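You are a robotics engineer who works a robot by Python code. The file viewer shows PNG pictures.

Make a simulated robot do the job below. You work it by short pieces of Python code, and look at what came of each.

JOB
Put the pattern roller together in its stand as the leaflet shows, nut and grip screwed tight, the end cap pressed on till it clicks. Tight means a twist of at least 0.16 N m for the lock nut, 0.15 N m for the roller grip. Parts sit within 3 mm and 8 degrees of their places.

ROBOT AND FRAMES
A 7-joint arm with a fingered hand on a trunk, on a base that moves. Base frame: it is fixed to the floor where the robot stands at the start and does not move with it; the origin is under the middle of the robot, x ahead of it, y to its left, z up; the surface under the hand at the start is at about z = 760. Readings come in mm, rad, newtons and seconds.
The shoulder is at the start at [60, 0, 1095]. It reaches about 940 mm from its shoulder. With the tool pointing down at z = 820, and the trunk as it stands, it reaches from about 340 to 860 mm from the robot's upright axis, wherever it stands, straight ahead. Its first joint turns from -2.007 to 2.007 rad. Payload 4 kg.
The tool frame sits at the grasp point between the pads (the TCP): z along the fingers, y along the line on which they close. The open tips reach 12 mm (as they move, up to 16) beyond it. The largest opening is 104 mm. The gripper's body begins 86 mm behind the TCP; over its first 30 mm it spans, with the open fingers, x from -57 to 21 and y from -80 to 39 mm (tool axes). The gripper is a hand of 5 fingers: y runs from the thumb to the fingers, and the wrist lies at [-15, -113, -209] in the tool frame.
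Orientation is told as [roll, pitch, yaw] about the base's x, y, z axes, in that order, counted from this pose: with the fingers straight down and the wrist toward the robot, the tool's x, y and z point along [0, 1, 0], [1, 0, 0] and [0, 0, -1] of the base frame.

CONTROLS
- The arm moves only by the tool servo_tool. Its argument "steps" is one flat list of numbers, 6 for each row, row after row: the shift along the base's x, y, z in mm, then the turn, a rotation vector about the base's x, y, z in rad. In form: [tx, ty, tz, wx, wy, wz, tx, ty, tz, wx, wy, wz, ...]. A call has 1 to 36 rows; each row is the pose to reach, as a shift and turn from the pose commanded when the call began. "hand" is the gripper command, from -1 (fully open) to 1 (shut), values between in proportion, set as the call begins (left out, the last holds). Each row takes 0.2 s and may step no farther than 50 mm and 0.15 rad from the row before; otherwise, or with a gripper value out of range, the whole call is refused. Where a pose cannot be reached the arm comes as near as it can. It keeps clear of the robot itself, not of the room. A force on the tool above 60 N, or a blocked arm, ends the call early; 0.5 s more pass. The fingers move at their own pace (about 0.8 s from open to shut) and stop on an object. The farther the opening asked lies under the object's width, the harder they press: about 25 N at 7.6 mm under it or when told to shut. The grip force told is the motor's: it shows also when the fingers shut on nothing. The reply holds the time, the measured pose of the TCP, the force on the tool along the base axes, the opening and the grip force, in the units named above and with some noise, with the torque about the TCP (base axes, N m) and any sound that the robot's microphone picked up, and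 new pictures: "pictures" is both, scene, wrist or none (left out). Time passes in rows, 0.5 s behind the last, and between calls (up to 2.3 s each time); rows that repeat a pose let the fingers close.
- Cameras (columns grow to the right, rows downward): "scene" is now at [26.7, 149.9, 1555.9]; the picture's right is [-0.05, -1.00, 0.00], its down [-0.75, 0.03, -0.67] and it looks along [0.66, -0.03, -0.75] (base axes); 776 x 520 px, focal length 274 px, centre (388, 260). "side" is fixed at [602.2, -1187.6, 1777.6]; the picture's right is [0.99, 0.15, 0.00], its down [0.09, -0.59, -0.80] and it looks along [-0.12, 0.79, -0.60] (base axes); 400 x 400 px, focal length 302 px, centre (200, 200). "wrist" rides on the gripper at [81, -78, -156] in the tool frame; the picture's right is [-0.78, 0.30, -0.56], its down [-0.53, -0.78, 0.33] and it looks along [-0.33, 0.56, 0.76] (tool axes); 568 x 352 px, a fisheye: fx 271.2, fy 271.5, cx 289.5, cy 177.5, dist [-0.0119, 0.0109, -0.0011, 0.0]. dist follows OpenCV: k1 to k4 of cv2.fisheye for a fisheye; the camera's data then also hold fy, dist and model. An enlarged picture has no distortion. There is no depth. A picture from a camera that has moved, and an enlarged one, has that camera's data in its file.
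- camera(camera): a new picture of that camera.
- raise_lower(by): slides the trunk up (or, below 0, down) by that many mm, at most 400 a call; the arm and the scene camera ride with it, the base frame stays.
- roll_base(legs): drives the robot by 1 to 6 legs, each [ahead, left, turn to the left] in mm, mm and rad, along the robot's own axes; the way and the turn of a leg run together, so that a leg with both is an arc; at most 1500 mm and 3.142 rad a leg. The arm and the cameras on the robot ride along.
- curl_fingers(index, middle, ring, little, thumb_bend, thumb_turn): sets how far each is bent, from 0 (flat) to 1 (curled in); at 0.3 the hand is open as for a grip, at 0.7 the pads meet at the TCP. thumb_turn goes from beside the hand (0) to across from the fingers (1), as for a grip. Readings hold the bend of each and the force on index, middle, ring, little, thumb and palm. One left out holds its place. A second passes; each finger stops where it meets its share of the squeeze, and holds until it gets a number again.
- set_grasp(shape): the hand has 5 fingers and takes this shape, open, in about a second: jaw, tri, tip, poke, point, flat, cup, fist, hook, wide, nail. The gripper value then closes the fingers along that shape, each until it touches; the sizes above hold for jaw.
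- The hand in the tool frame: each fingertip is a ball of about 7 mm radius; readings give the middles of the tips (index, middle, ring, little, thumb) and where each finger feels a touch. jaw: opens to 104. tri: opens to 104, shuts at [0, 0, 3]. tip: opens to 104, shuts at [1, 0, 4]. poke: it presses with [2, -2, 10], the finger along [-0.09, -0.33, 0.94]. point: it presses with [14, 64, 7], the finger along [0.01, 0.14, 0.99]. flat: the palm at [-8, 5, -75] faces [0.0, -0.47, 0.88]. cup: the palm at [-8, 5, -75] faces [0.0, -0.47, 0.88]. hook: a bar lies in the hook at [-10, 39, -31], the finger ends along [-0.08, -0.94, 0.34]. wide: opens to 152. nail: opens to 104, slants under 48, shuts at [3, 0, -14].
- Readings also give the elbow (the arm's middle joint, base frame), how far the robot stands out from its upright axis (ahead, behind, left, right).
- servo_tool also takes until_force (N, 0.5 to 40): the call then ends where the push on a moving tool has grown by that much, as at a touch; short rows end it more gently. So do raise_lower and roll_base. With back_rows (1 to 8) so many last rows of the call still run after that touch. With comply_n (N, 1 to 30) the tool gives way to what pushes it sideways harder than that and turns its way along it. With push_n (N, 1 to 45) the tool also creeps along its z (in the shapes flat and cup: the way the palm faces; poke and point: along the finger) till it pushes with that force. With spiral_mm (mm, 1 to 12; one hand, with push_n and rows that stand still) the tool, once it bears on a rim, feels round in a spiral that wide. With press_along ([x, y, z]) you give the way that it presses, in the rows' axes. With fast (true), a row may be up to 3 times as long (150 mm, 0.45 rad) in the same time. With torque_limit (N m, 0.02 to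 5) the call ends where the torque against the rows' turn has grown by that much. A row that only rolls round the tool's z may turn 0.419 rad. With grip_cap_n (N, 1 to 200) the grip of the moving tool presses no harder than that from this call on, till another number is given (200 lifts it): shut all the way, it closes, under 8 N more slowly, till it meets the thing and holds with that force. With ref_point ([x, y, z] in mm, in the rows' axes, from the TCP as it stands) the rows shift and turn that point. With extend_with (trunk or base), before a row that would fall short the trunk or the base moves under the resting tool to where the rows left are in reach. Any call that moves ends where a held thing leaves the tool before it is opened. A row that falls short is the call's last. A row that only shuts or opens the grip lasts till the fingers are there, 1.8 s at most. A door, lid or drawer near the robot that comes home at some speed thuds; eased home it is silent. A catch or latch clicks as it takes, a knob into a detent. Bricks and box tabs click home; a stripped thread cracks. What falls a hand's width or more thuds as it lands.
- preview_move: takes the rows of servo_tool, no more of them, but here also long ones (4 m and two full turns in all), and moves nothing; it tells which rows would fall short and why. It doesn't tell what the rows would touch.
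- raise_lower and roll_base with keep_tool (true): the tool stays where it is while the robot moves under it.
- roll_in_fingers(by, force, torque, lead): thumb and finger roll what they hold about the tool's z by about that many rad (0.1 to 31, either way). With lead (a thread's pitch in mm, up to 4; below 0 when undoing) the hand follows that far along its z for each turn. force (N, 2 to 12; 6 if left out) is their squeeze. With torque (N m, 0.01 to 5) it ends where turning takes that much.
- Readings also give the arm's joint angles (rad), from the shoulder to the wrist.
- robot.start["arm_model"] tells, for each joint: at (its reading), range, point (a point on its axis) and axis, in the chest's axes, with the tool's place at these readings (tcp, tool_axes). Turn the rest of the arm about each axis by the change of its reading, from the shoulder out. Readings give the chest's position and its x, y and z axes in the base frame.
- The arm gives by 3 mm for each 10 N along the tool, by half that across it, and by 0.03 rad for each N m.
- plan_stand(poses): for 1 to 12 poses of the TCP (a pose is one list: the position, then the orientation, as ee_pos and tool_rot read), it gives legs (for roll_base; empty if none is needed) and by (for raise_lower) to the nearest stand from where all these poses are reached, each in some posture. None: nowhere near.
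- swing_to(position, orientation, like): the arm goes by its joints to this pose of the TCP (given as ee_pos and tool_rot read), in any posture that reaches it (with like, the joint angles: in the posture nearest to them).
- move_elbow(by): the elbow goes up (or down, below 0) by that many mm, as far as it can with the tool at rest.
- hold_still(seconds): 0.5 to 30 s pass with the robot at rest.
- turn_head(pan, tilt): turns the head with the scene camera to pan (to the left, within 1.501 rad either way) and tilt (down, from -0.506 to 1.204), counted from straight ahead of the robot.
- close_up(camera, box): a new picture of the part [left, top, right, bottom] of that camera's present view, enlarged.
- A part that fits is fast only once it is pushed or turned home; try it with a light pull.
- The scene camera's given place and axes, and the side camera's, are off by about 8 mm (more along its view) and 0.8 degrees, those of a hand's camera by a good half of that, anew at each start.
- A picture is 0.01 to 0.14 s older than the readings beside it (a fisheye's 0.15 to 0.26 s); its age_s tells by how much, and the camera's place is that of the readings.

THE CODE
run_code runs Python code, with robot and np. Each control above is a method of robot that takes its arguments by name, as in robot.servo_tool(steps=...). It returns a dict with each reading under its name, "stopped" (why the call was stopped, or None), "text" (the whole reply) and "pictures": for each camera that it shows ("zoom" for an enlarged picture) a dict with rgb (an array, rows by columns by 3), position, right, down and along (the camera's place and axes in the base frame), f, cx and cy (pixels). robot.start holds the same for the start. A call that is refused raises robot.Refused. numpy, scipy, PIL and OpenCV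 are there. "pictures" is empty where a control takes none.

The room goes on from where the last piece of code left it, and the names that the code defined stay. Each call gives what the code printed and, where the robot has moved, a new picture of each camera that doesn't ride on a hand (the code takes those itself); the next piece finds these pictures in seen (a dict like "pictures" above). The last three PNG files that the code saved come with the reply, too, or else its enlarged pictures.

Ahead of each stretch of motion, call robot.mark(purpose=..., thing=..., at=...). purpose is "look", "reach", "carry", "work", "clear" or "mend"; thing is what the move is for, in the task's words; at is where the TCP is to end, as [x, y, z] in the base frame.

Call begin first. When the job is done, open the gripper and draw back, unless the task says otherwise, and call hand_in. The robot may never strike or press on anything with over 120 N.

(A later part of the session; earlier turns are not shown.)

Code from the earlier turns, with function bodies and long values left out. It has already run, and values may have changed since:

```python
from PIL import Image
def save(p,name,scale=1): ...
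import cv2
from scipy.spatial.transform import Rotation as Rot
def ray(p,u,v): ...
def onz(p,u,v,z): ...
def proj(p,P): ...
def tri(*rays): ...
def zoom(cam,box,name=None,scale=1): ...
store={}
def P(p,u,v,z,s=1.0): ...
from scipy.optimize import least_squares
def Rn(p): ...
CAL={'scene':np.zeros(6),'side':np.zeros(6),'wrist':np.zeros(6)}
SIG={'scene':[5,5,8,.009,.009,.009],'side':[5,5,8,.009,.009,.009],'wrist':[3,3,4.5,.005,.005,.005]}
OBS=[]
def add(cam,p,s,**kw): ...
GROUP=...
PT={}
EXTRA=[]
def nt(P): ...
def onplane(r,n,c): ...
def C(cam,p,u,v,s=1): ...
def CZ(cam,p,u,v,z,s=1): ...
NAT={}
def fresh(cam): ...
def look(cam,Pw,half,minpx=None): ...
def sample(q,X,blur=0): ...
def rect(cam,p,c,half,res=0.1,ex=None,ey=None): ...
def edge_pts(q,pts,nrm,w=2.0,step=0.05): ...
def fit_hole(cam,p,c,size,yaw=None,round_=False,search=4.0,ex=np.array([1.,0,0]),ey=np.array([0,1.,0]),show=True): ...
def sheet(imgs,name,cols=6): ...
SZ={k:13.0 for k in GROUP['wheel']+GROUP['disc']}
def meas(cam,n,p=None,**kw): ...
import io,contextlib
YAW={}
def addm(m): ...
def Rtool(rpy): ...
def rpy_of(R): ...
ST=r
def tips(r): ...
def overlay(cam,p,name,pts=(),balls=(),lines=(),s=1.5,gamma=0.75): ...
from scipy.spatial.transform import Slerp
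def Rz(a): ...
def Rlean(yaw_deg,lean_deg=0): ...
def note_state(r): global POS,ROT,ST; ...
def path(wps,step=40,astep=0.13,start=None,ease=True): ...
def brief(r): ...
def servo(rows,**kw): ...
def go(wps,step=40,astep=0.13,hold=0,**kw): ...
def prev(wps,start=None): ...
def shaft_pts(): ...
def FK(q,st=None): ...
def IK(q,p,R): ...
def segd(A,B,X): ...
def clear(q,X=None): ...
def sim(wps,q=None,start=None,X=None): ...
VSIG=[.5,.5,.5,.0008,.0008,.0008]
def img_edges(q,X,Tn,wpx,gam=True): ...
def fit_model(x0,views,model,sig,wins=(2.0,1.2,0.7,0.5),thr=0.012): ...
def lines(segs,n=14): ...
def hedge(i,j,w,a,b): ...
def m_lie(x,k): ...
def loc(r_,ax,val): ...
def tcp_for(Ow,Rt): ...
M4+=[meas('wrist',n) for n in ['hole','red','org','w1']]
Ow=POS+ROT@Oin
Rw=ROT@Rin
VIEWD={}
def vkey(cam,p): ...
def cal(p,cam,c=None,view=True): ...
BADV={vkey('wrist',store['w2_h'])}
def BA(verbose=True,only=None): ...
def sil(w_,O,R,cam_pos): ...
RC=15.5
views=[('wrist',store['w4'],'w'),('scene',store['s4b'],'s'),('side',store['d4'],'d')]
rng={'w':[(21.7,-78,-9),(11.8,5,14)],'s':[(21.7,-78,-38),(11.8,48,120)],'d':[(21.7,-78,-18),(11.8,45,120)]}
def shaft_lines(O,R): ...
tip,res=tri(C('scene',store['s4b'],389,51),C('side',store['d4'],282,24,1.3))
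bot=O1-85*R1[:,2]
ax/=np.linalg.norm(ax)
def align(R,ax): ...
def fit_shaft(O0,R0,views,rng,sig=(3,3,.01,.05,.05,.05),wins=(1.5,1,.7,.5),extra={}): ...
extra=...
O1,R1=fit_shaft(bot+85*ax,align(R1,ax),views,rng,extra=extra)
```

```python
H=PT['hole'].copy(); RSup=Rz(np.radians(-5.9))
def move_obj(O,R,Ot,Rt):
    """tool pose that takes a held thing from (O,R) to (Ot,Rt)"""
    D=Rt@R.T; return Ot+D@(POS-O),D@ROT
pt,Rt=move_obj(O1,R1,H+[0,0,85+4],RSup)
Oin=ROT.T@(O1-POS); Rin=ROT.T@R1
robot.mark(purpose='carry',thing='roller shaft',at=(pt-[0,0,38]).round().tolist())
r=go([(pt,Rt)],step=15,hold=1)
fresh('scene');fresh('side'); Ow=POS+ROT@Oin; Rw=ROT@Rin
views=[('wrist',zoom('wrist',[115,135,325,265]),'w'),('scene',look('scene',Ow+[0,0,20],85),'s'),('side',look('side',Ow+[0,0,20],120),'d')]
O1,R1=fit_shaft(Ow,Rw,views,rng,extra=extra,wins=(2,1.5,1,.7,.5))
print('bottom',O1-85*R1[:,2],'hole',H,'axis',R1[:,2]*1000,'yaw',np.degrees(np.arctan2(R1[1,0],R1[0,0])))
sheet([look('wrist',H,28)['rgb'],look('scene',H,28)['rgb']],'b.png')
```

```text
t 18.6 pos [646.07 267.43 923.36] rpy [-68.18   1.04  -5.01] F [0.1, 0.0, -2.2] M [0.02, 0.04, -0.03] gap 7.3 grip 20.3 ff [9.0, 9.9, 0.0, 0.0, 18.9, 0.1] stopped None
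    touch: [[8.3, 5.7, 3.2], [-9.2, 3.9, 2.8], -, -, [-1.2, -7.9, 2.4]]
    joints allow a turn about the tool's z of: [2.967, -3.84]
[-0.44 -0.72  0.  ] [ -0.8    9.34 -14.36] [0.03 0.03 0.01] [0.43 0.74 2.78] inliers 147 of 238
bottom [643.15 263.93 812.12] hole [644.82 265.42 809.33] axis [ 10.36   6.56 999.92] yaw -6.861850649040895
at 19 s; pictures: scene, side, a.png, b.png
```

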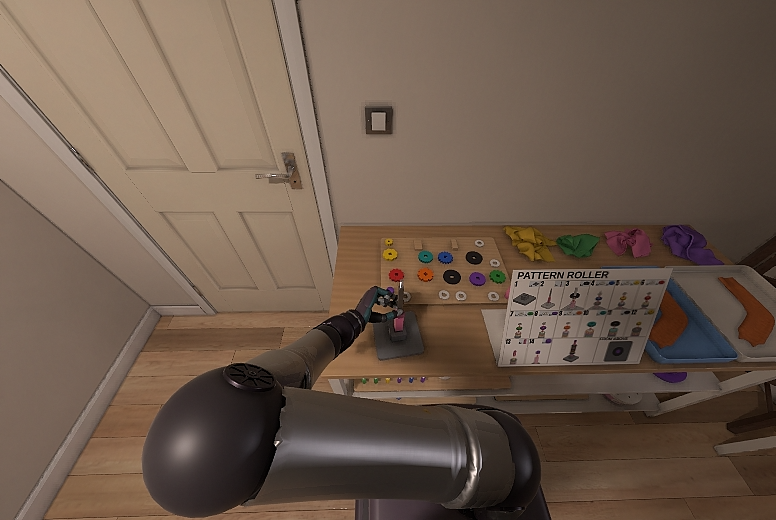

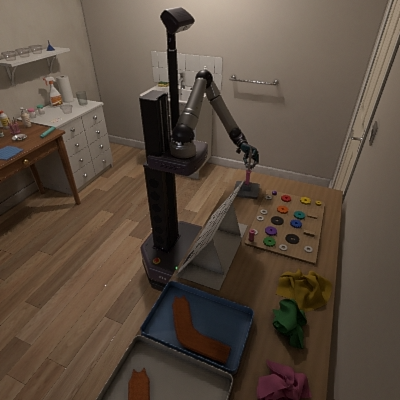

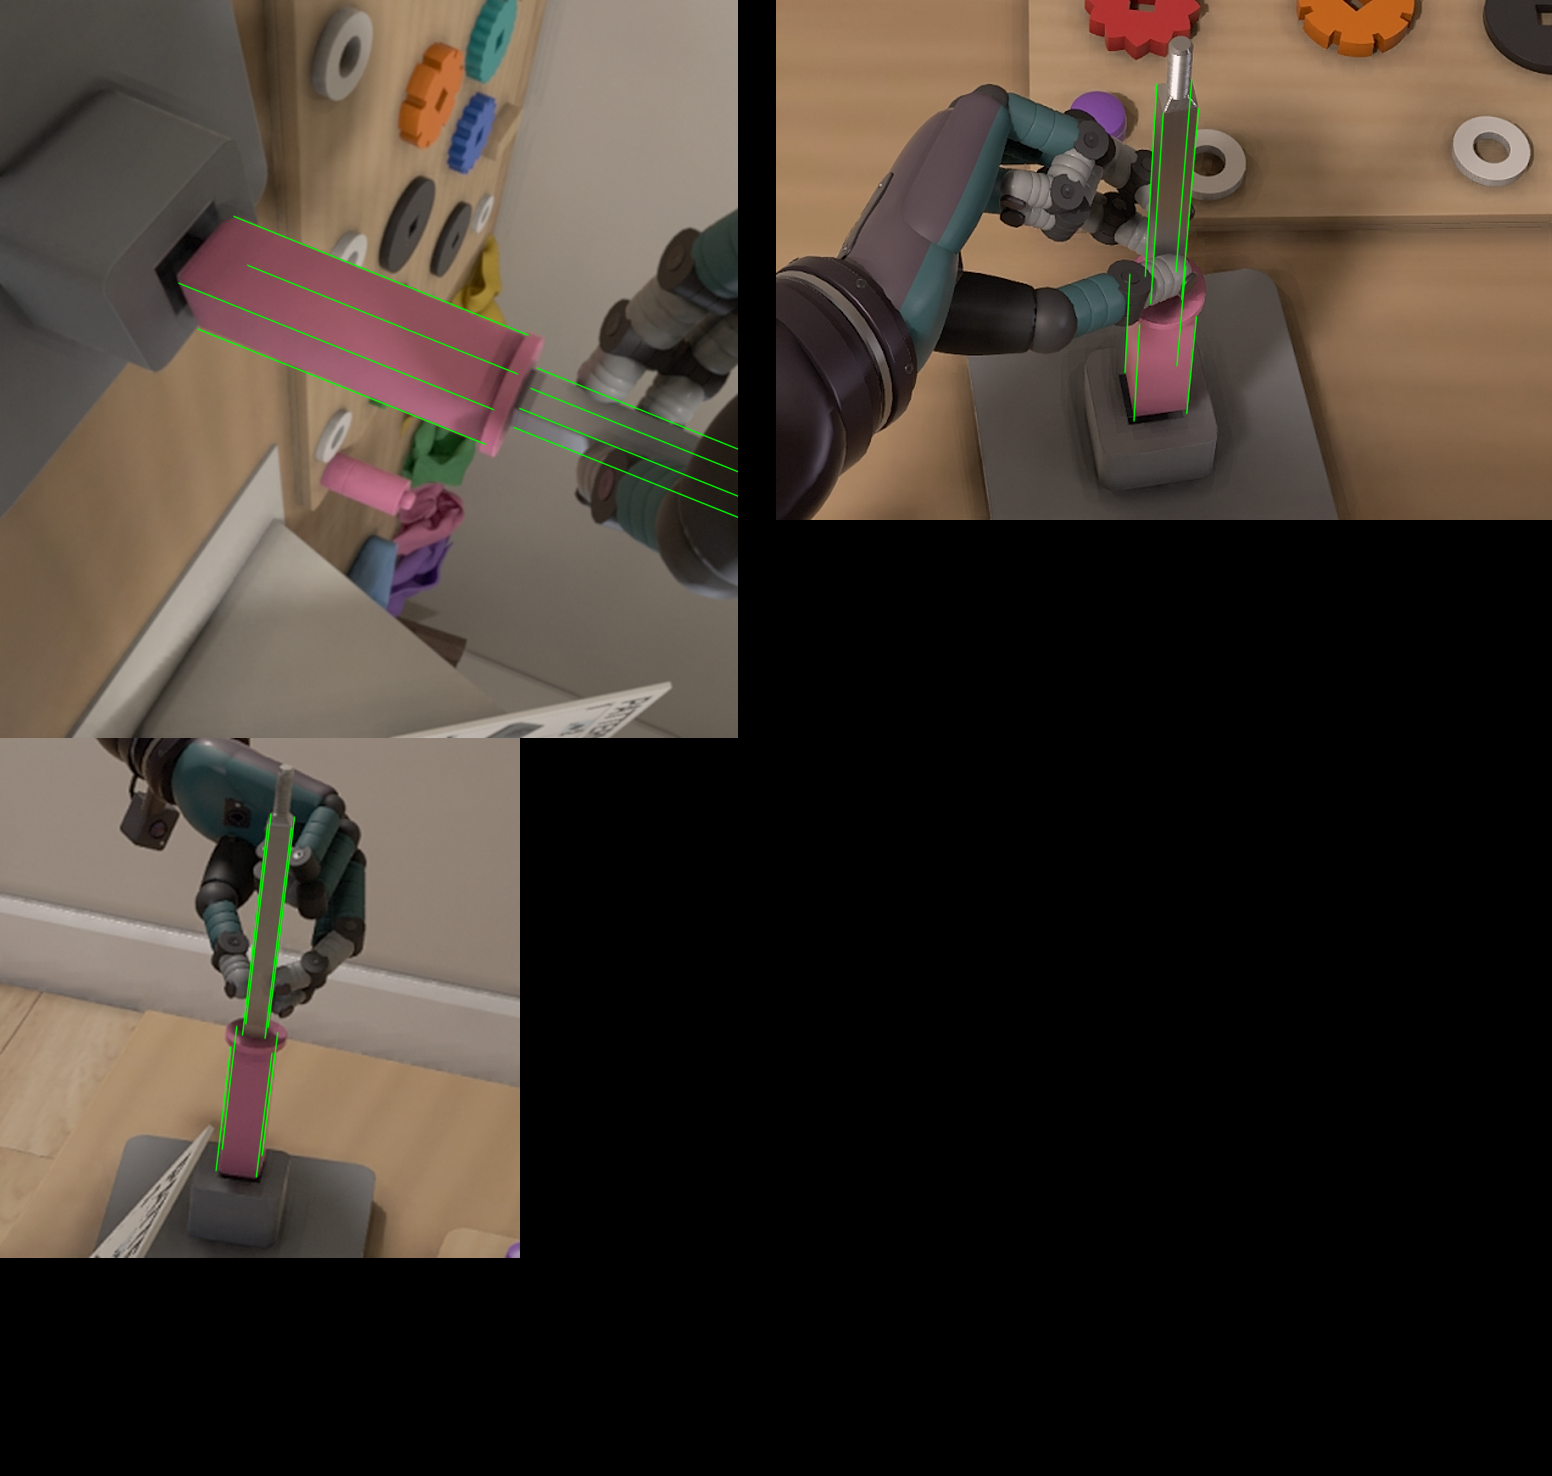

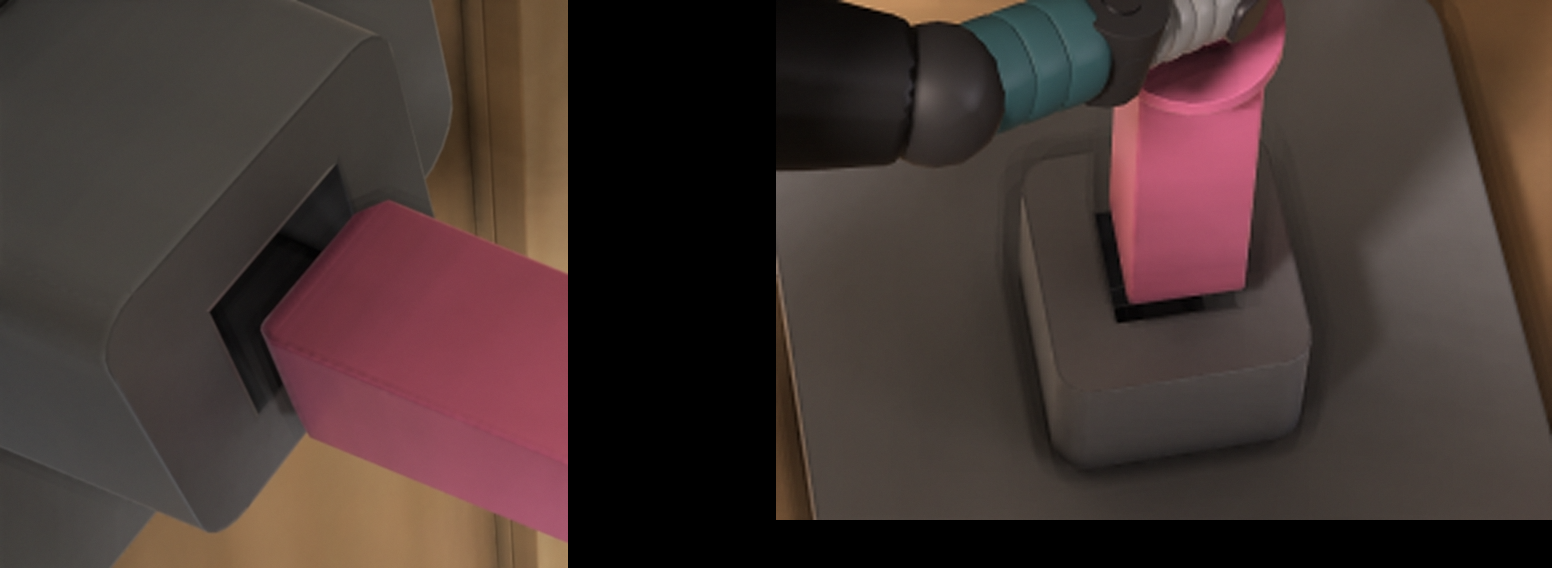

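```python
def anchor(cam,names,pts=(),quiet=False):
    """corrects the present view of a camera by fixed landmarks; pts: (picture,u,v,world point)"""
    key=vkey(cam,NAT[cam]); VIEWD.pop(key,None); ob=list(pts)
    for n in names:
        uv=proj(cal(NAT[cam],cam),PT[n])[0]; Hh,Ww=NAT[cam]['rgb'].shape[:2]
        if not(15<uv[0]<Ww-15 and 15<uv[1]<Hh-15): continue
        with contextlib.redirect_stdout(io.StringIO()): m=meas(cam,n)
        if m['rms']<0.09 and abs(m['size']-SZ[n])<0.6: ob.append((m['p'],*m['uv'],PT[n]))
    def f(d):
        out=[d]
        for p,u,v,X in ob:
            c=CAL[cam].copy(); c[:6]+=d*VS; o,dd=ray(cal(p,cam,c,False),u,v); out.append(np.cross(X-o,dd)/(0.08+0.00015*np.linalg.norm(X-o)))
        return np.concatenate(out)
    VS=np.array([.8,.8,.8,.001,.001,.001]); s=least_squares(f,np.zeros(6),loss='soft_l1',f_scale=2); VIEWD[key]=s.x*VS
    if not quiet: print('anchor',cam,len(ob),'world shift',Rn(NAT[cam])@VIEWD[key][:3],VIEWD[key][3:]*1000,'max res',np.abs(s.fun[6:]).max().round(1) if ob else None)
hc=lambda i,j:H+RSup@np.array([i*11.2,j*11.2,0])
pw=look('wrist',H,28); ps=look('scene',H,28)
anchor('wrist',['red','org','w1'],[(pw,336,165,hc(1,1)),(pw,210,312,hc(-1,1)),(pw,258,414,hc(-1,-1))])
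anchor('scene',['org','blk1','w2','yel'],[(ps,1096-776,213,hc(1,1)),(ps,1117-776,321,hc(-1,1))])
O1,R1=fit_shaft(O1,R1,views,rng,extra=extra)
print('bottom',O1-85*R1[:,2],'hole',H,'axis',R1[:,2]*1000,'yaw',np.degrees(np.arctan2(R1[1,0],R1[0,0])))
import os; os.remove('a.png')
```

```text
anchor wrist 6 world shift [ 0.92 -0.04  0.64] [-0.85  0.76  0.32] max res 0.7
anchor scene 5 world shift [-0.4   0.3   0.18] [ 0.29 -0.08 -0.25] max res 0.8
[ 0.64 -0.07  0.  ] [-1.93 -7.66  7.26] [0.04 0.03 0.01] [0.44 0.76 2.52] inliers 155 of 238
bottom [644.41 263.62 812.12] hole [644.82 265.42 809.33] axis [  2.97   9.37 999.95] yaw -6.442321740509367
at 19 s; pictures: 161_zoom.png, 162_zoom.png, 163_zoom.png
```

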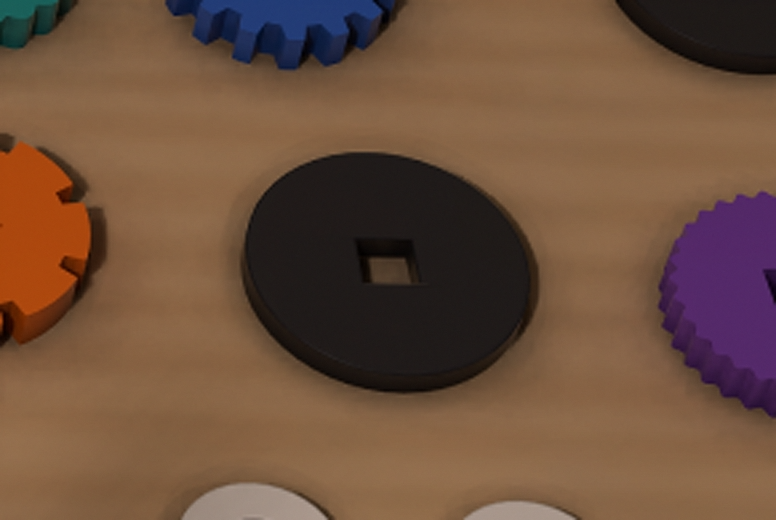

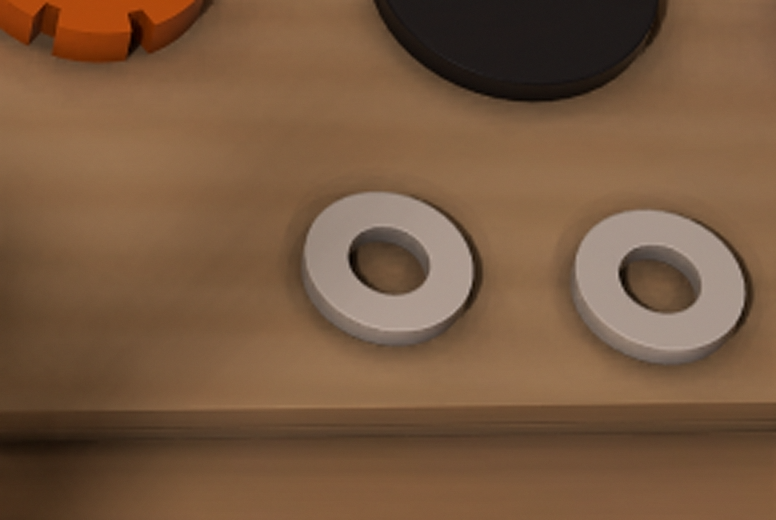

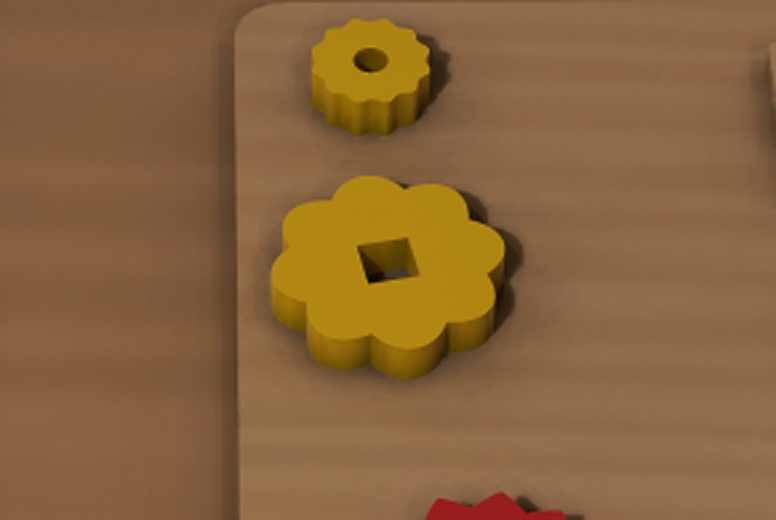

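```python
def blank(): Image.fromarray(np.zeros((8,8,3),np.uint8)).save('z.png')
pt,Rt=move_obj(O1,R1,np.r_[H[:2],O1[2]],RSup); d=np.r_[pt-POS,Rot.from_matrix(Rt@ROT.T).as_rotvec()]; print(d[:3],d[3:]*1000)
rows=[d,d]+[d+[0,0,-z,0,0,0] for z in [2,4,6,9,13,18,23,28,32,36,40,44,48]]
robot.mark(purpose='work',thing='roller shaft into the stand',at=(pt-[0,0,38]).round().tolist())
z0=POS[2]
r=servo(rows,until_force=7); print('down',z0-POS[2])
fresh('scene'); sheet([look('wrist',H+[0,0,25],55)['rgb'],look('scene',H+[0,0,60],70)['rgb']],'b.png')
```

```text
[0.05 0.77 0.03] [ 9.38 -2.93  9.46]
t 22.5 pos [646.44 266.93 879.9 ] rpy [-67.52   0.69  -4.45] F [1.4, 1.1, 1.0] M [-0.01, -0.09, -0.02] gap 7.0 grip 19.8 ff [10.9, 9.0, 0.0, 0.1, 18.6, 0.0] stopped stopped in row 15: the force on the tool changed by as much as was asked; the commanded pose now lies on the row's line, as far along as the tool got
    touch: [[7.9, 4.3, 4.1], [-10.3, 3.7, 2.6], -, -, [-2.0, -7.9, 1.5]]
    joints allow a turn about the tool's z of: [2.793, -4.014]
    stopped in row 15: the force on the tool changed by as much as was asked; the commanded pose now lies on the row's line, as far along as the tool got
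down 43.45824008138845
at 23 s; pictures: scene, side, b.png
```

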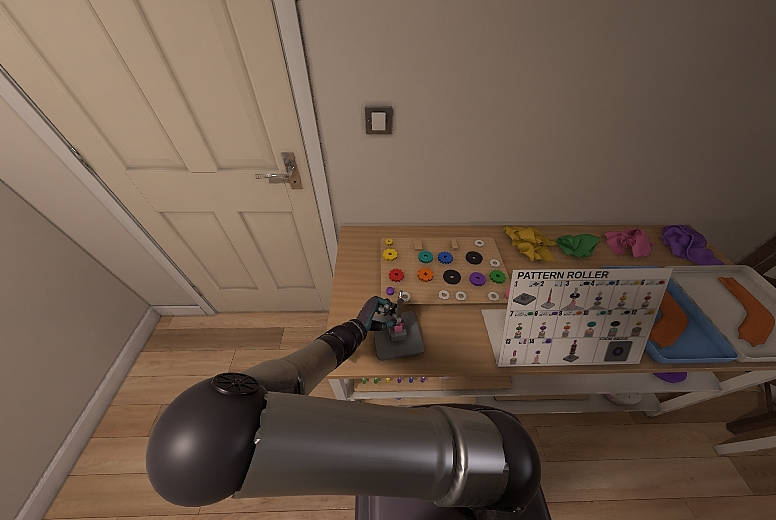

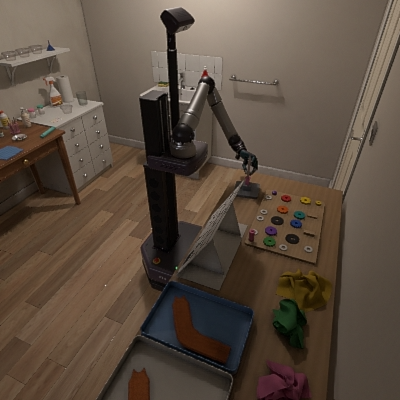

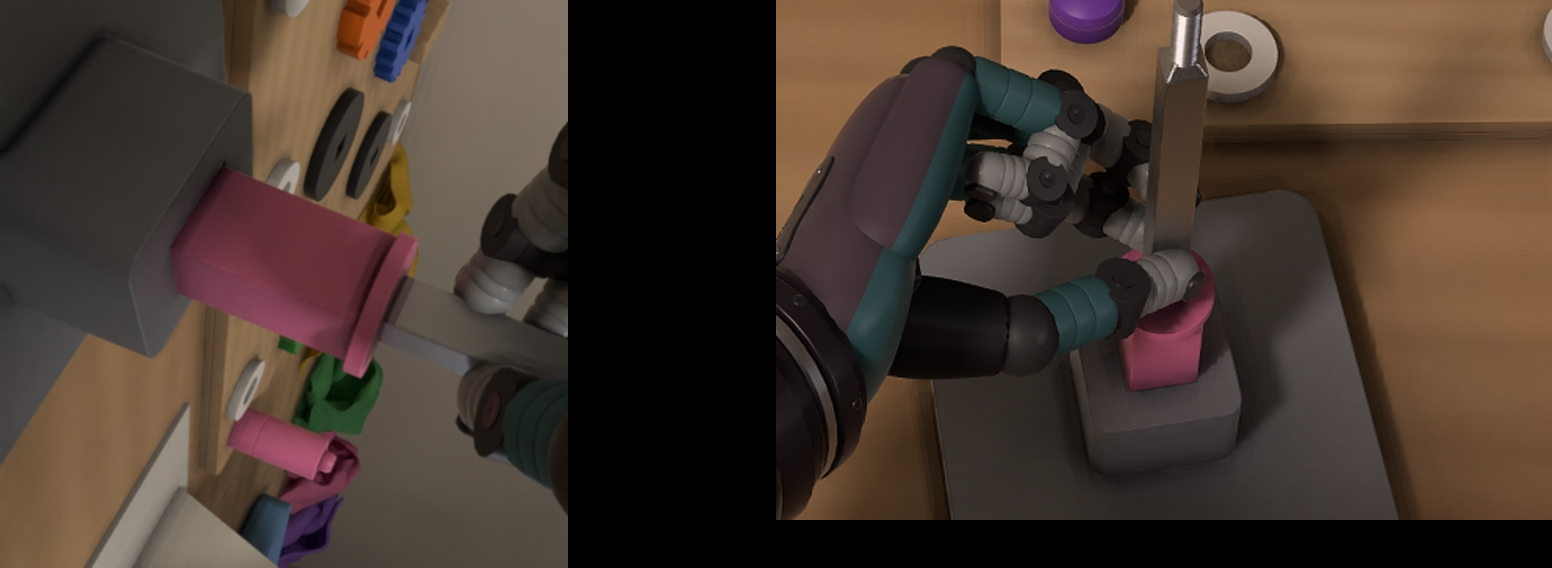

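```python
SHAFT=np.array([[H[0],H[1],z] for z in np.arange(810,1006,8)])
q0=np.array([-0.463,0.04,-0.41,2.115,-0.059,0.346,0.106])
def scan(n,lean=25,ys=range(-135,31,15),P_=None):
    P_=PT[n] if P_ is None else P_; out=[]
    for y in ys:
        q=q0.copy(); p0,R0=FK(q)[:2]; R=Rlean(y,lean); em=0
        for rw in path([(P_+[0,0,3],R)],start=(p0,R0),step=60,astep=.25,ease=False): q,e=IK(q,p0+rw[:3],Rot.from_rotvec(rw[3:]).as_matrix()@R0)
        out.append('%d:%s%d/%d'%(y,'!' if e>2e-3 else '',min(clear(q).values()),min(clear(q,SHAFT).values())))
    print(n,'yaw',YAW.get(n,[0])[-1] ,' '.join(out))
for n in ['blk1','blue','yel','red','grn','pur','org','teal','blk2','w1','w2','w3','w4','w5','w6']: scan(n)
scan('nut',0)
blank()
```

```text
blk1 yaw -17.1 -135:127/43 -120:125/22 -105:127/11 -90:124/38 -75:83/104 -60:24/156 -45:-24/185 -30:-50/195 -15:-43/211 0:-21/232 15:-2/253 30:8/237
blue yaw -17.0 -135:200/40 -120:201/37 -105:201/30 -90:171/40 -75:126/96 -60:62/164 -45:9/210 -30:2/234 -15:12/237 0:17/231 15:11/211 30:!-20/178
yel yaw -2.6 -135:!251/16 -120:347/73 -105:359/90 -90:353/83 -75:322/66 -60:281/52 -45:224/66 -30:159/99 -15:126/126 0:126/138 15:125/137 30:120/115
red yaw -22.3 -135:304/100 -120:292/97 -105:283/80 -90:280/53 -75:279/20 -60:243/-4 -45:188/19 -30:113/62 -15:63/101 0:76/110 15:91/123 30:103/142
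grn yaw -29.7 -135:57/71 -120:63/70 -105:26/113 -90:-30/211 -75:-48/275 -60:-52/316 -45:-51/325 -30:-49/332 -15:-46/322 0:-34/305 15:-33/287 30:!-51/275
pur yaw -11.0 -135:60/56 -120:64/44 -105:64/63 -90:37/131 -75:-13/199 -60:-50/240 -45:-48/252 -30:-51/267 -15:-48/286 0:-30/299 15:-15/283 30:-10/260
org yaw 25.0 -135:215/61 -120:210/45 -105:210/21 -90:208/0 -75:179/12 -60:133/64 -45:65/108 -30:13/136 -15:-4/145 0:13/161 15:27/182 30:43/202
teal yaw -8.6 -135:255/43 -120:254/51 -105:254/43 -90:237/33 -75:197/47 -60:141/100 -45:75/150 -30:37/187 -15:44/199 0:48/201 15:49/190 30:39/160
blk2 yaw 5.3 -135:153/38 -120:153/32 -105:126/41 -90:86/93 -75:27/193 -60:-13/254 -45:-14/278 -30:-6/276 -15:-4/266 0:-16/246 15:!111/206 30:!505/444
w1 yaw 0.0 -135:240/47 -120:229/41 -105:218/19 -90:212/-8 -75:211/-41 -60:206/-25 -45:170/10 -30:95/20 -15:52/23 0:68/39 15:48/61 30:57/81
w2 yaw 0.0 -135:132/13 -120:122/-16 -105:118/-34 -90:118/-4 -75:102/52 -60:75/100 -45:34/106 -30:-2/120 -15:-35/140 0:-50/162 15:-46/182 30:-19/202
w3 yaw 0.0 -135:80/21 -120:71/0 -105:67/6 -90:67/52 -75:47/119 -60:17/146 -45:-15/156 -30:-48/173 -15:-49/195 0:-52/216 15:-50/236 30:-25/253
w4 yaw 0.0 -135:-20/69 -120:-17/64 -105:-12/105 -90:-23/184 -75:-47/235 -60:-46/251 -45:-48/264 -30:-49/283 -15:-50/305 0:-52/325 15:-49/317 30:-37/296
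w5 yaw 0.0 -135:113/51 -120:95/46 -105:64/73 -90:17/166 -75:-22/267 -60:-38/312 -45:-30/309 -30:-25/302 -15:-25/286 0:-46/270 15:!384/232 30:!328/154
w6 yaw 0.0 -135:!367/281 -120:109/56 -105:114/36 -90:92/63 -75:55/131 -60:19/197 -45:0/222 -30:-25/222 -15:!-7/190 0:!292/341 15:!515/406 30:!309/394
nut yaw 0.0 -135:!178/32 -120:!244/150 -105:!117/220 -90:!104/7 -75:!-51/170 -60:286/41 -45:294/63 -30:278/72 -15:248/83 0:212/97 15:181/106 30:158/100
at 23 s; pictures: z.png
```

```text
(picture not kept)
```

```python
def sim(wps,q=None,start=None,skip=0,verbose=True):
    q=np.array(ST['joint angles']) if q is None else q
    p0,R0=(POS,ROT) if start is None else start
    rows=path(wps,start=start); we={};ws={};em=0
    for i,rw in enumerate(rows):
        q,e=IK(q,p0+rw[:3],Rot.from_rotvec(rw[3:]).as_matrix()@R0); em=max(em,e)
        for k,v in clear(q).items(): we[k]=min(we.get(k,1e9),round(float(v)))
        for k,v in clear(q,SHAFT).items():
            if (k in('fing','palm')) and (i<skip if skip>=0 else i>=len(rows)+skip): continue
            ws[k]=min(ws.get(k,1e9),round(float(v)))
    pts=FK(q)[2]
    if verbose: print(len(rows),'rows; easel',we,'shaft',ws,'ik err %.3f'%em,'q',q,'elbow',pts[3])
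    return q
def SLf(Ra,Rb): 
    s=Slerp([0,1],Rot.from_matrix([Ra,Rb])); return lambda a:s(a).as_matrix()
Rp=Rlean(-75,25); Pp=PT['blk1']+[0,0,45]; S_=SLf(ROT,Rp)
wps=[(POS+[3,40,12],ROT),(np.array([720,320,950]),S_(0.25)),(np.array([800,200,985]),S_(0.6)),(np.array([812,50,910]),S_(0.95)),(Pp,Rp)]
sim(wps,skip=4)
rows=path(wps); print(robot.preview_move(steps=rows.ravel().tolist())['text']); blank()
```

```text
21 rows; easel {'fore': 79, 'wrist': 83, 'palm': 109, 'cam': 178, 'fing': 136} shaft {'fore': 90, 'wrist': 88, 'cam': 172, 'palm': 87, 'fing': 56} ik err 0.000 q [-0.38  1.02 -0.66  1.81 -0.32 -0.22  1.73] elbow [ 580.05  287.04 1279.12]
every row is in reach
fingertips at the last pose, as now bent (base frame): [[816.0, 1.0, 823.0], [800.0, -2.0, 816.0], [755.0, -2.0, 873.0], [742.0, -3.0, 872.0], [801.0, 20.0, 821.0]]
at 23 s; pictures: scene, side, z.png
```

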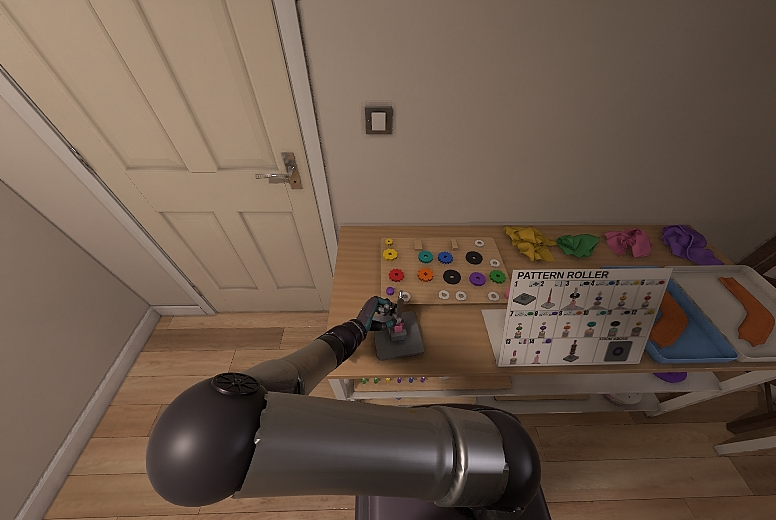

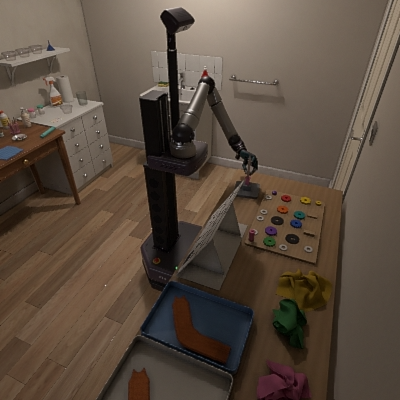

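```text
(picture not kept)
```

```python
robot.mark(purpose='clear',thing='roller shaft',at=(POS+[3,40,12]).round().tolist())
r=servo([[0]*6],hand=0.15)
wps[0]=(POS+[3,42,12],ROT)
robot.mark(purpose='reach',thing='first black disc',at=(PT['blk1']+[0,0,2]).round().tolist())
r=go(wps)
r=robot.set_grasp(shape='tip'); note_state(r); brief(r)
print(r['fingertips'],r['bend'],r['elbow'],r['joint angles'],clear(r['joint angles']),clear(r['joint angles'],SHAFT))
save(NAT['wrist'],'a.png',1.5); fresh('scene');fresh('side')
sheet([look('side',POS+[0,0,30],100)['rgb'],look('scene',POS+[0,0,30],90)['rgb']],'b.png')
```

```text
t 24.2 pos [646.04 266.92 879.88] rpy [-67.5    0.82  -4.44] F [-0.2, 0.0, 0.6] M [-0.02, 0.05, 0.03] gap 44.7 grip 0.1 ff [0.0, 0.1, 0.0, 0.0, 0.0, 0.0] stopped None
    mean force: [0.3, -0.05, 0.4]
    joints allow a turn about the tool's z of: [2.793, -4.014]
t 29.0 pos [807.32   7.98 822.76] rpy [ 25.06  -0.21 -74.89] F [-0.4, -0.2, 0.3] M [0.0, 0.01, 0.01] gap 44.7 grip 0.1 ff [0.1, 0.0, 0.0, 0.0, 0.0, 0.0] stopped None
    joints allow a turn about the tool's z of: [2.793, -5.236]
t 29.9 pos [807.22   7.8  822.58] rpy [ 24.99  -0.25 -74.92] F [-0.2, 0.1, 0.2] M [-0.02, -0.03, -0.04] gap 97.8 grip 0.2 ff [0.0, 0.0, 0.0, 0.0, 0.0, 0.1] stopped None
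[[0.1, 58.0, 1.8], [-8.9, -3.0, -45.0], [-25.2, -6.5, -56.5], [-36.1, -8.3, -61.9], [-1.1, -59.5, 2.0]] [0.31, 0.91, 0.95, 0.96, 0.33, 0.98] [578.7, 288.0, 1280.7] [-0.391, 1.014, -0.668, 1.824, -0.312, -0.225, 1.721] {'fore': np.float64(79.70303794647006), 'wrist': np.float64(82.97978118729014), 'palm': np.float64(111.88429105017602), 'cam': np.float64(178.23840814311632), 'fing': np.float64(140.17996790161953)} {'fore': np.float64(89.24552229644561), 'wrist': np.float64(128.30944179887547), 'palm': np.float64(200.51994876427966), 'cam': np.float64(192.98126949275087), 'fing': np.float64(230.9336740091757)}
at 30 s; pictures: scene, side, a.png, b.png
```

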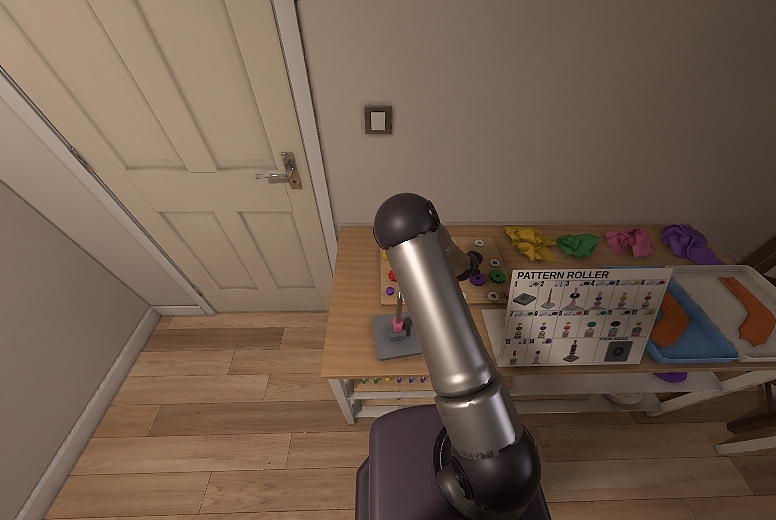

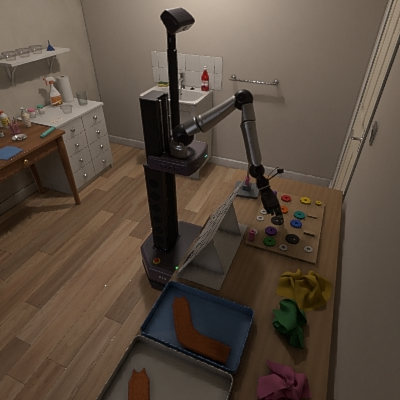

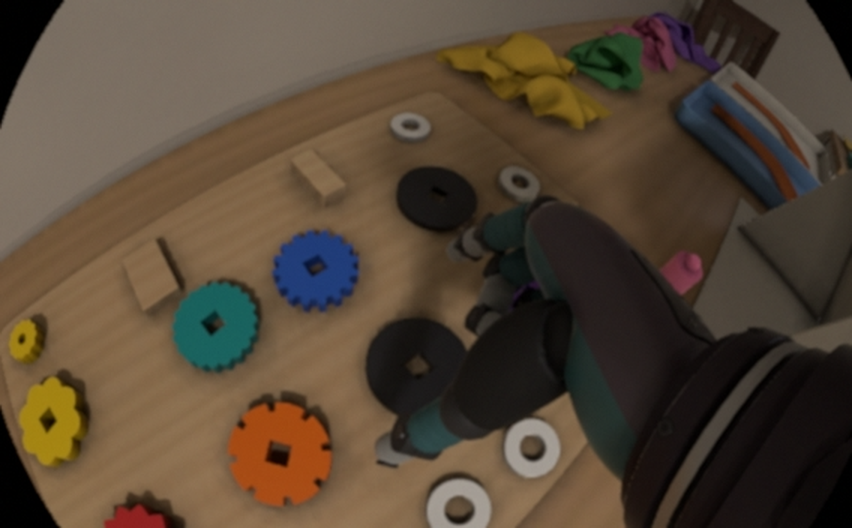

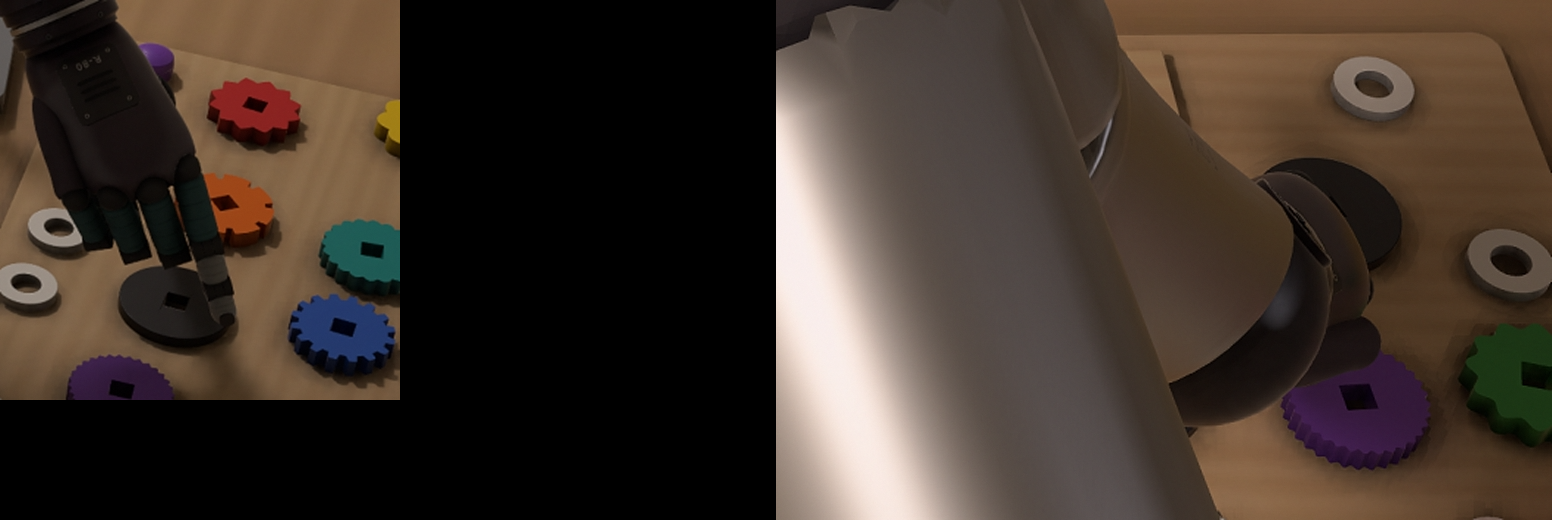

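```python
with contextlib.redirect_stdout(io.StringIO()):
    M5=[meas('wrist',n) for n in ['nut','yel','teal','blue','org','blk1','w3','w6','w5']]+[meas('scene',n) for n in ['w6','w5','grn','pur']]
print([(m['n'],round(m['rms'],2),round(m['size'],2),round(np.degrees(m['yaw']),1)) for m in M5])
for m in M5:
    if m['rms']<0.09: addm(m)
BA(only=['hole','teal','w1','blk1','nut'])
# outlines of the top faces, from the wrist (best) or head pictures
def circ(c,rad,n=48): a=np.linspace(0,2*np.pi,n,endpoint=False); return np.array(c)+np.c_[rad*np.cos(a),rad*np.sin(a),0*a]
pw3=look('wrist',PT['w3'],26); pb1=look('wrist',PT['blk1'],42); pbl=look('wrist',PT['blue'],36)
for n,p,r0 in [('w3',pw3,19),('blk1',pb1,33)]:
    q=cal(p,'wrist'); a=np.linspace(0,2*np.pi,36,endpoint=False); nr=np.c_[np.cos(a),np.sin(a),0*a]
    e,wt=edge_pts(q,PT[n]+nr*r0,-nr,3); print(n,np.linalg.norm(e-PT[n],axis=1).round(1))
a=overlay('wrist',pw3,None,pts=np.r_[circ(PT['w3'],19),circ(PT['w3']-[0,0,6],19),circ(PT['w3']-[0,0,6],8.6,24)],s=1.3)
b=overlay('wrist',pb1,None,pts=np.r_[circ(PT['blk1'],33),circ(PT['blk1']-[0,0,7],33)],s=1.3)
sheet([a,b],'a.png')
tipg=np.array([H[0],H[1],1005.5]); ps=look('scene',tipg-[0,0,15],30); pd=look('side',tipg-[0,0,15],40)
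sheet([overlay('scene',ps,None,pts=[tipg],s=1),overlay('side',pd,None,pts=[tipg],s=1.3)],'b.png')
```

```text
[('nut', 0.02, np.float64(8.65), np.float64(0.0)), ('yel', 0.09, np.float64(12.36), np.float64(-3.4)), ('teal', 0.02, np.float64(12.71), np.float64(-8.2)), ('blue', 0.01, np.float64(12.67), np.float64(-17.4)), ('org', 0.01, np.float64(12.72), np.float64(25.1)), ('blk1', 0.08, np.float64(13.39), np.float64(-16.4)), ('w3', 0.04, np.float64(17.4), np.float64(0.0)), ('w6', 0.05, np.float64(17.26), np.float64(0.0)), ('w5', 0.03, np.float64(17.28), np.float64(0.0)), ('w6', 0.05, np.float64(17.32), np.float64(0.0)), ('w5', 0.04, np.float64(17.29), np.float64(0.0)), ('grn', 0.04, np.float64(12.71), np.float64(-30.2)), ('pur', 0.06, np.float64(12.58), np.float64(-12.3))]
cost 48.3
scene [-7.64  1.03 -7.59] [ -9.01   2.06 -19.1   -1.29] sd [0.88 0.79 2.52] [0.79 0.88 0.87 2.68]
side [-3.82  1.93 -0.26] [-3.68 -4.85 -0.55 -3.16] sd [2.29 1.52 5.73] [0.87 1.46 0.83 4.13]
wrist [  0.22  -2.03 -10.08] [-1.13  1.15 -0.11  0.4 ] sd [0.4  0.44 0.62] [0.81 0.66 0.84 1.32]
  view scene [  26.7  149.9 1555.9] [0.13 0.04 0.04] [-0.24  0.19  0.03]
  view side [  602.2 -1187.6  1777.6] [-0.  0.  0.] [-0. -0.  0.]
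  view wrist [ 400.5  115.6 1198.7] [-0.49 -0.13  0.76] [-0.19 -0.23 -0.15]
  view scene [ 288.4  397.  1555.8] [ 0.01  0.03 -0.08] [ 0.08 -0.01 -0.08]
  view wrist [ 643.8  274.6 1197.6] [ 0.12  0.53 -0.66] [-0.08  0.33  0.79]
  view wrist [ 899.8   44.9 1013.9] [ 0.53 -1.49  1.73] [-1.16 -0.47  0.01]
  view scene [ 290.5  395.6 1555.3] [-0.07 -0.01  0.01] [ 0.03 -0.1   0.1 ]
  view wrist [898.7  45.6 969.5] [-0.39  0.27  0.22] [-0.12 -0.3  -0.55]
  view scene [ 288.7  399.1 1555.7] [-0.11 -0.04 -0.01] [ 0.05  0.04 -0.18]
  view wrist [589.3 451.4 921.9] [ 0.14 -0.65 -0.19] [ 0.3  -0.26  0.74]
  view wrist [794.3  86.4 997.2] [ 0.62 -0.04 -0.26] [ 0.11  0.52 -0.81]
  view scene [ 290.   396.8 1555.3] [-0.03 -0.01  0.01] [ 0.01 -0.1   0.01]
blk1 [806.51   6.95 778.13] [0.49 0.39 0.47] max res 0.41
hole [645.7  265.03 809.25] [0.5  0.45 0.43] max res 0.19
nut [1032.67  181.88  783.15] [0.61 0.44 0.48] max res 0.12
teal [921.23  66.17 782.16] [0.52 0.39 0.46] max res 0.16
w1 [768.85 198.44 777.17] [0.49 0.41 0.45] max res 0.06
w3 [18.  17.9 17.9 18.  18.  18.1 18.1 18.1 18.1 18.  18.  18.6 18.2 18.  18.  18.  18.1 18.1 18.1 18.1 18.1 18.1 18.1 18.1 18.1 18.1 18.1 18.1 18.1
 18.1 18.  18.  18.  18.  18.5 18. ]
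blk1 [31.4 31.5 31.5 32.  32.  32.  32.1 32.1 32.2 32.3 32.3 30.4 30.4 30.7 30.5 31.3 30.3 30.7 30.4 30.6 30.2 30.3 30.2 30.5 31.9 32.1 32.  32.4 32.9
 32.6 31.9 31.8 31.3 31.4 32.5 33.8]
at 30 s; pictures: a.png, b.png
```

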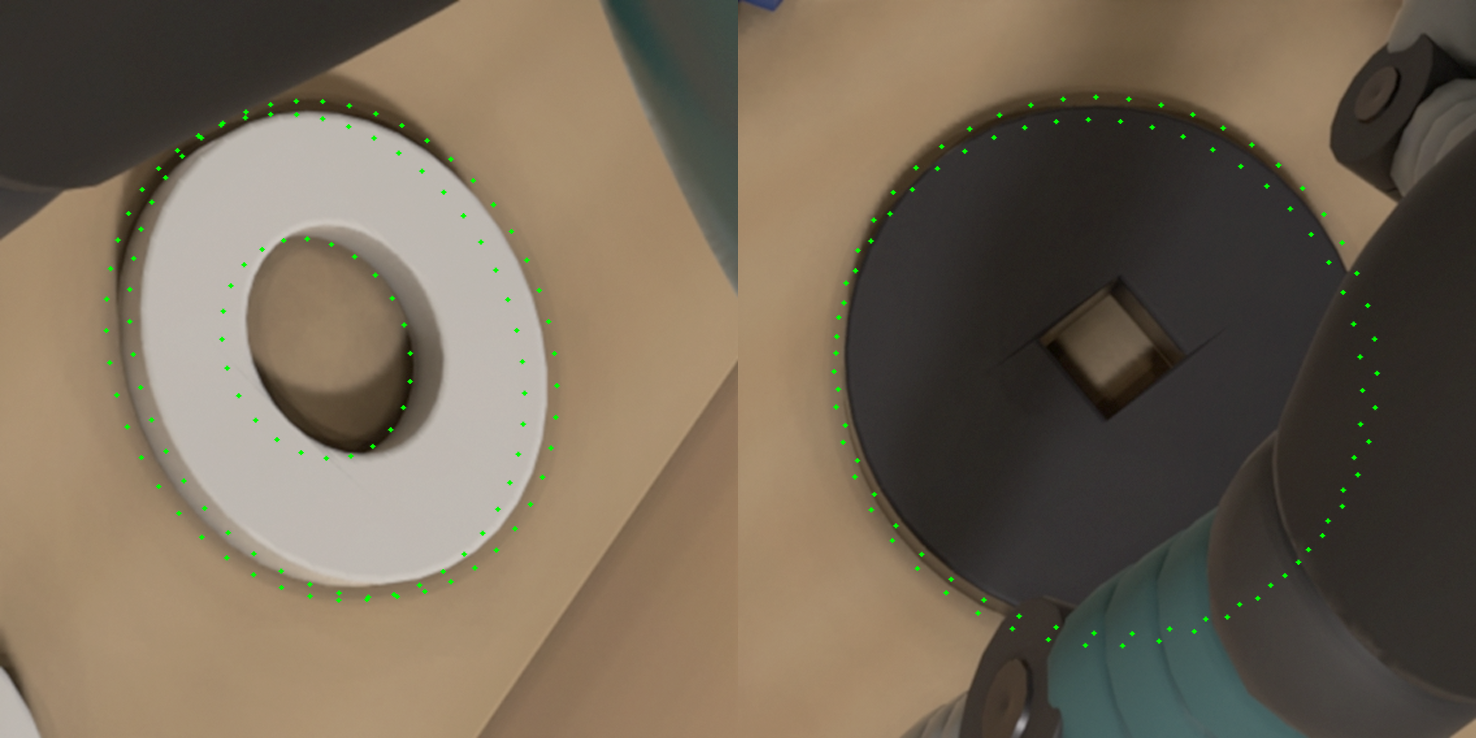

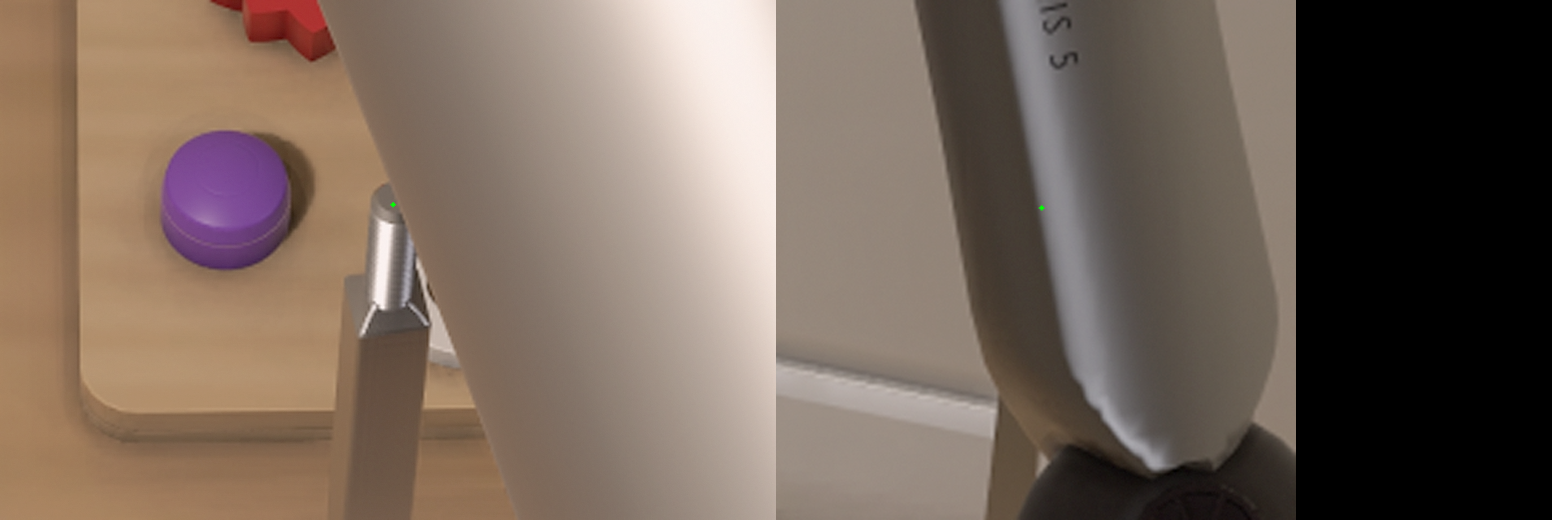

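```python
H=PT['hole'].copy(); TRAY=PT['w1'][2]-6
def hand_for(half): return float(np.clip((59-half)/25.7-1,-1,1))   # half: distance of each tip's middle from the pinch centre
MID=np.array([0,-0.5,3.0])
def view_shift():
    k=vkey('wrist',NAT['wrist']); return Rn(NAT['wrist'])@VIEWD[k][:3] if k in VIEWD else np.zeros(3)
Rp=Rlean(-75,26); c=np.r_[PT['blk1'][:2],TRAY+7]; Pg=c-Rp@MID; print(Pg,view_shift())
robot.mark(purpose='reach',thing='first black disc',at=Pg.round().tolist())
rows=path([(Pg+[0,0,6],Rp)],step=22); rows=np.vstack([rows]+[rows[-1]-[0,0,z,0,0,0] for z in (3,5,6.5,8)])
r=servo(rows,hand=hand_for(44),until_force=2)
print(r['fingertips'],POS+np.array(r['fingertips'])[[0,4]]@ROT.T)
fresh('side'); pre=look('wrist',PT['blk1'],50); sheet([pre['rgb'],cv2.resize(look('side',PT['blk1']+[0,0,10],55)['rgb'],None,fx=1.4,fy=1.4)],'a.png')
```

```text
[805.37   6.12 780.87] [-0.53 -0.21  0.35]
t 32.7 pos [804.52   4.5  783.47] rpy [ 25.94   0.15 -74.79] F [0.7, 1.1, 0.7] M [0.05, 0.01, -0.05] gap 73.4 grip 0.0 ff [0.0, 0.1, 0.0, 0.0, 0.5, 0.1] stopped stopped in row 7: the force on the tool changed by as much as was asked; the commanded pose now lies on the row's line, as far along as the tool got
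    touch: [-, -, -, -, [-6.2, -49.1, 11.3]]
    joints allow a turn about the tool's z of: [2.793, -4.712]
    stopped in row 7: the force on the tool changed by as much as was asked; the commanded pose now lies on the row's line, as far along as the tool got
[[0.2, 44.5, 3.3], [-8.5, -4.1, -47.3], [-25.3, -6.3, -54.5], [-37.5, -8.0, -61.1], [-0.9, -45.1, 2.7]] [[817.76 -38.01 780.47]
 [793.04  48.12 780.77]]
at 33 s; pictures: scene, side, a.png
```

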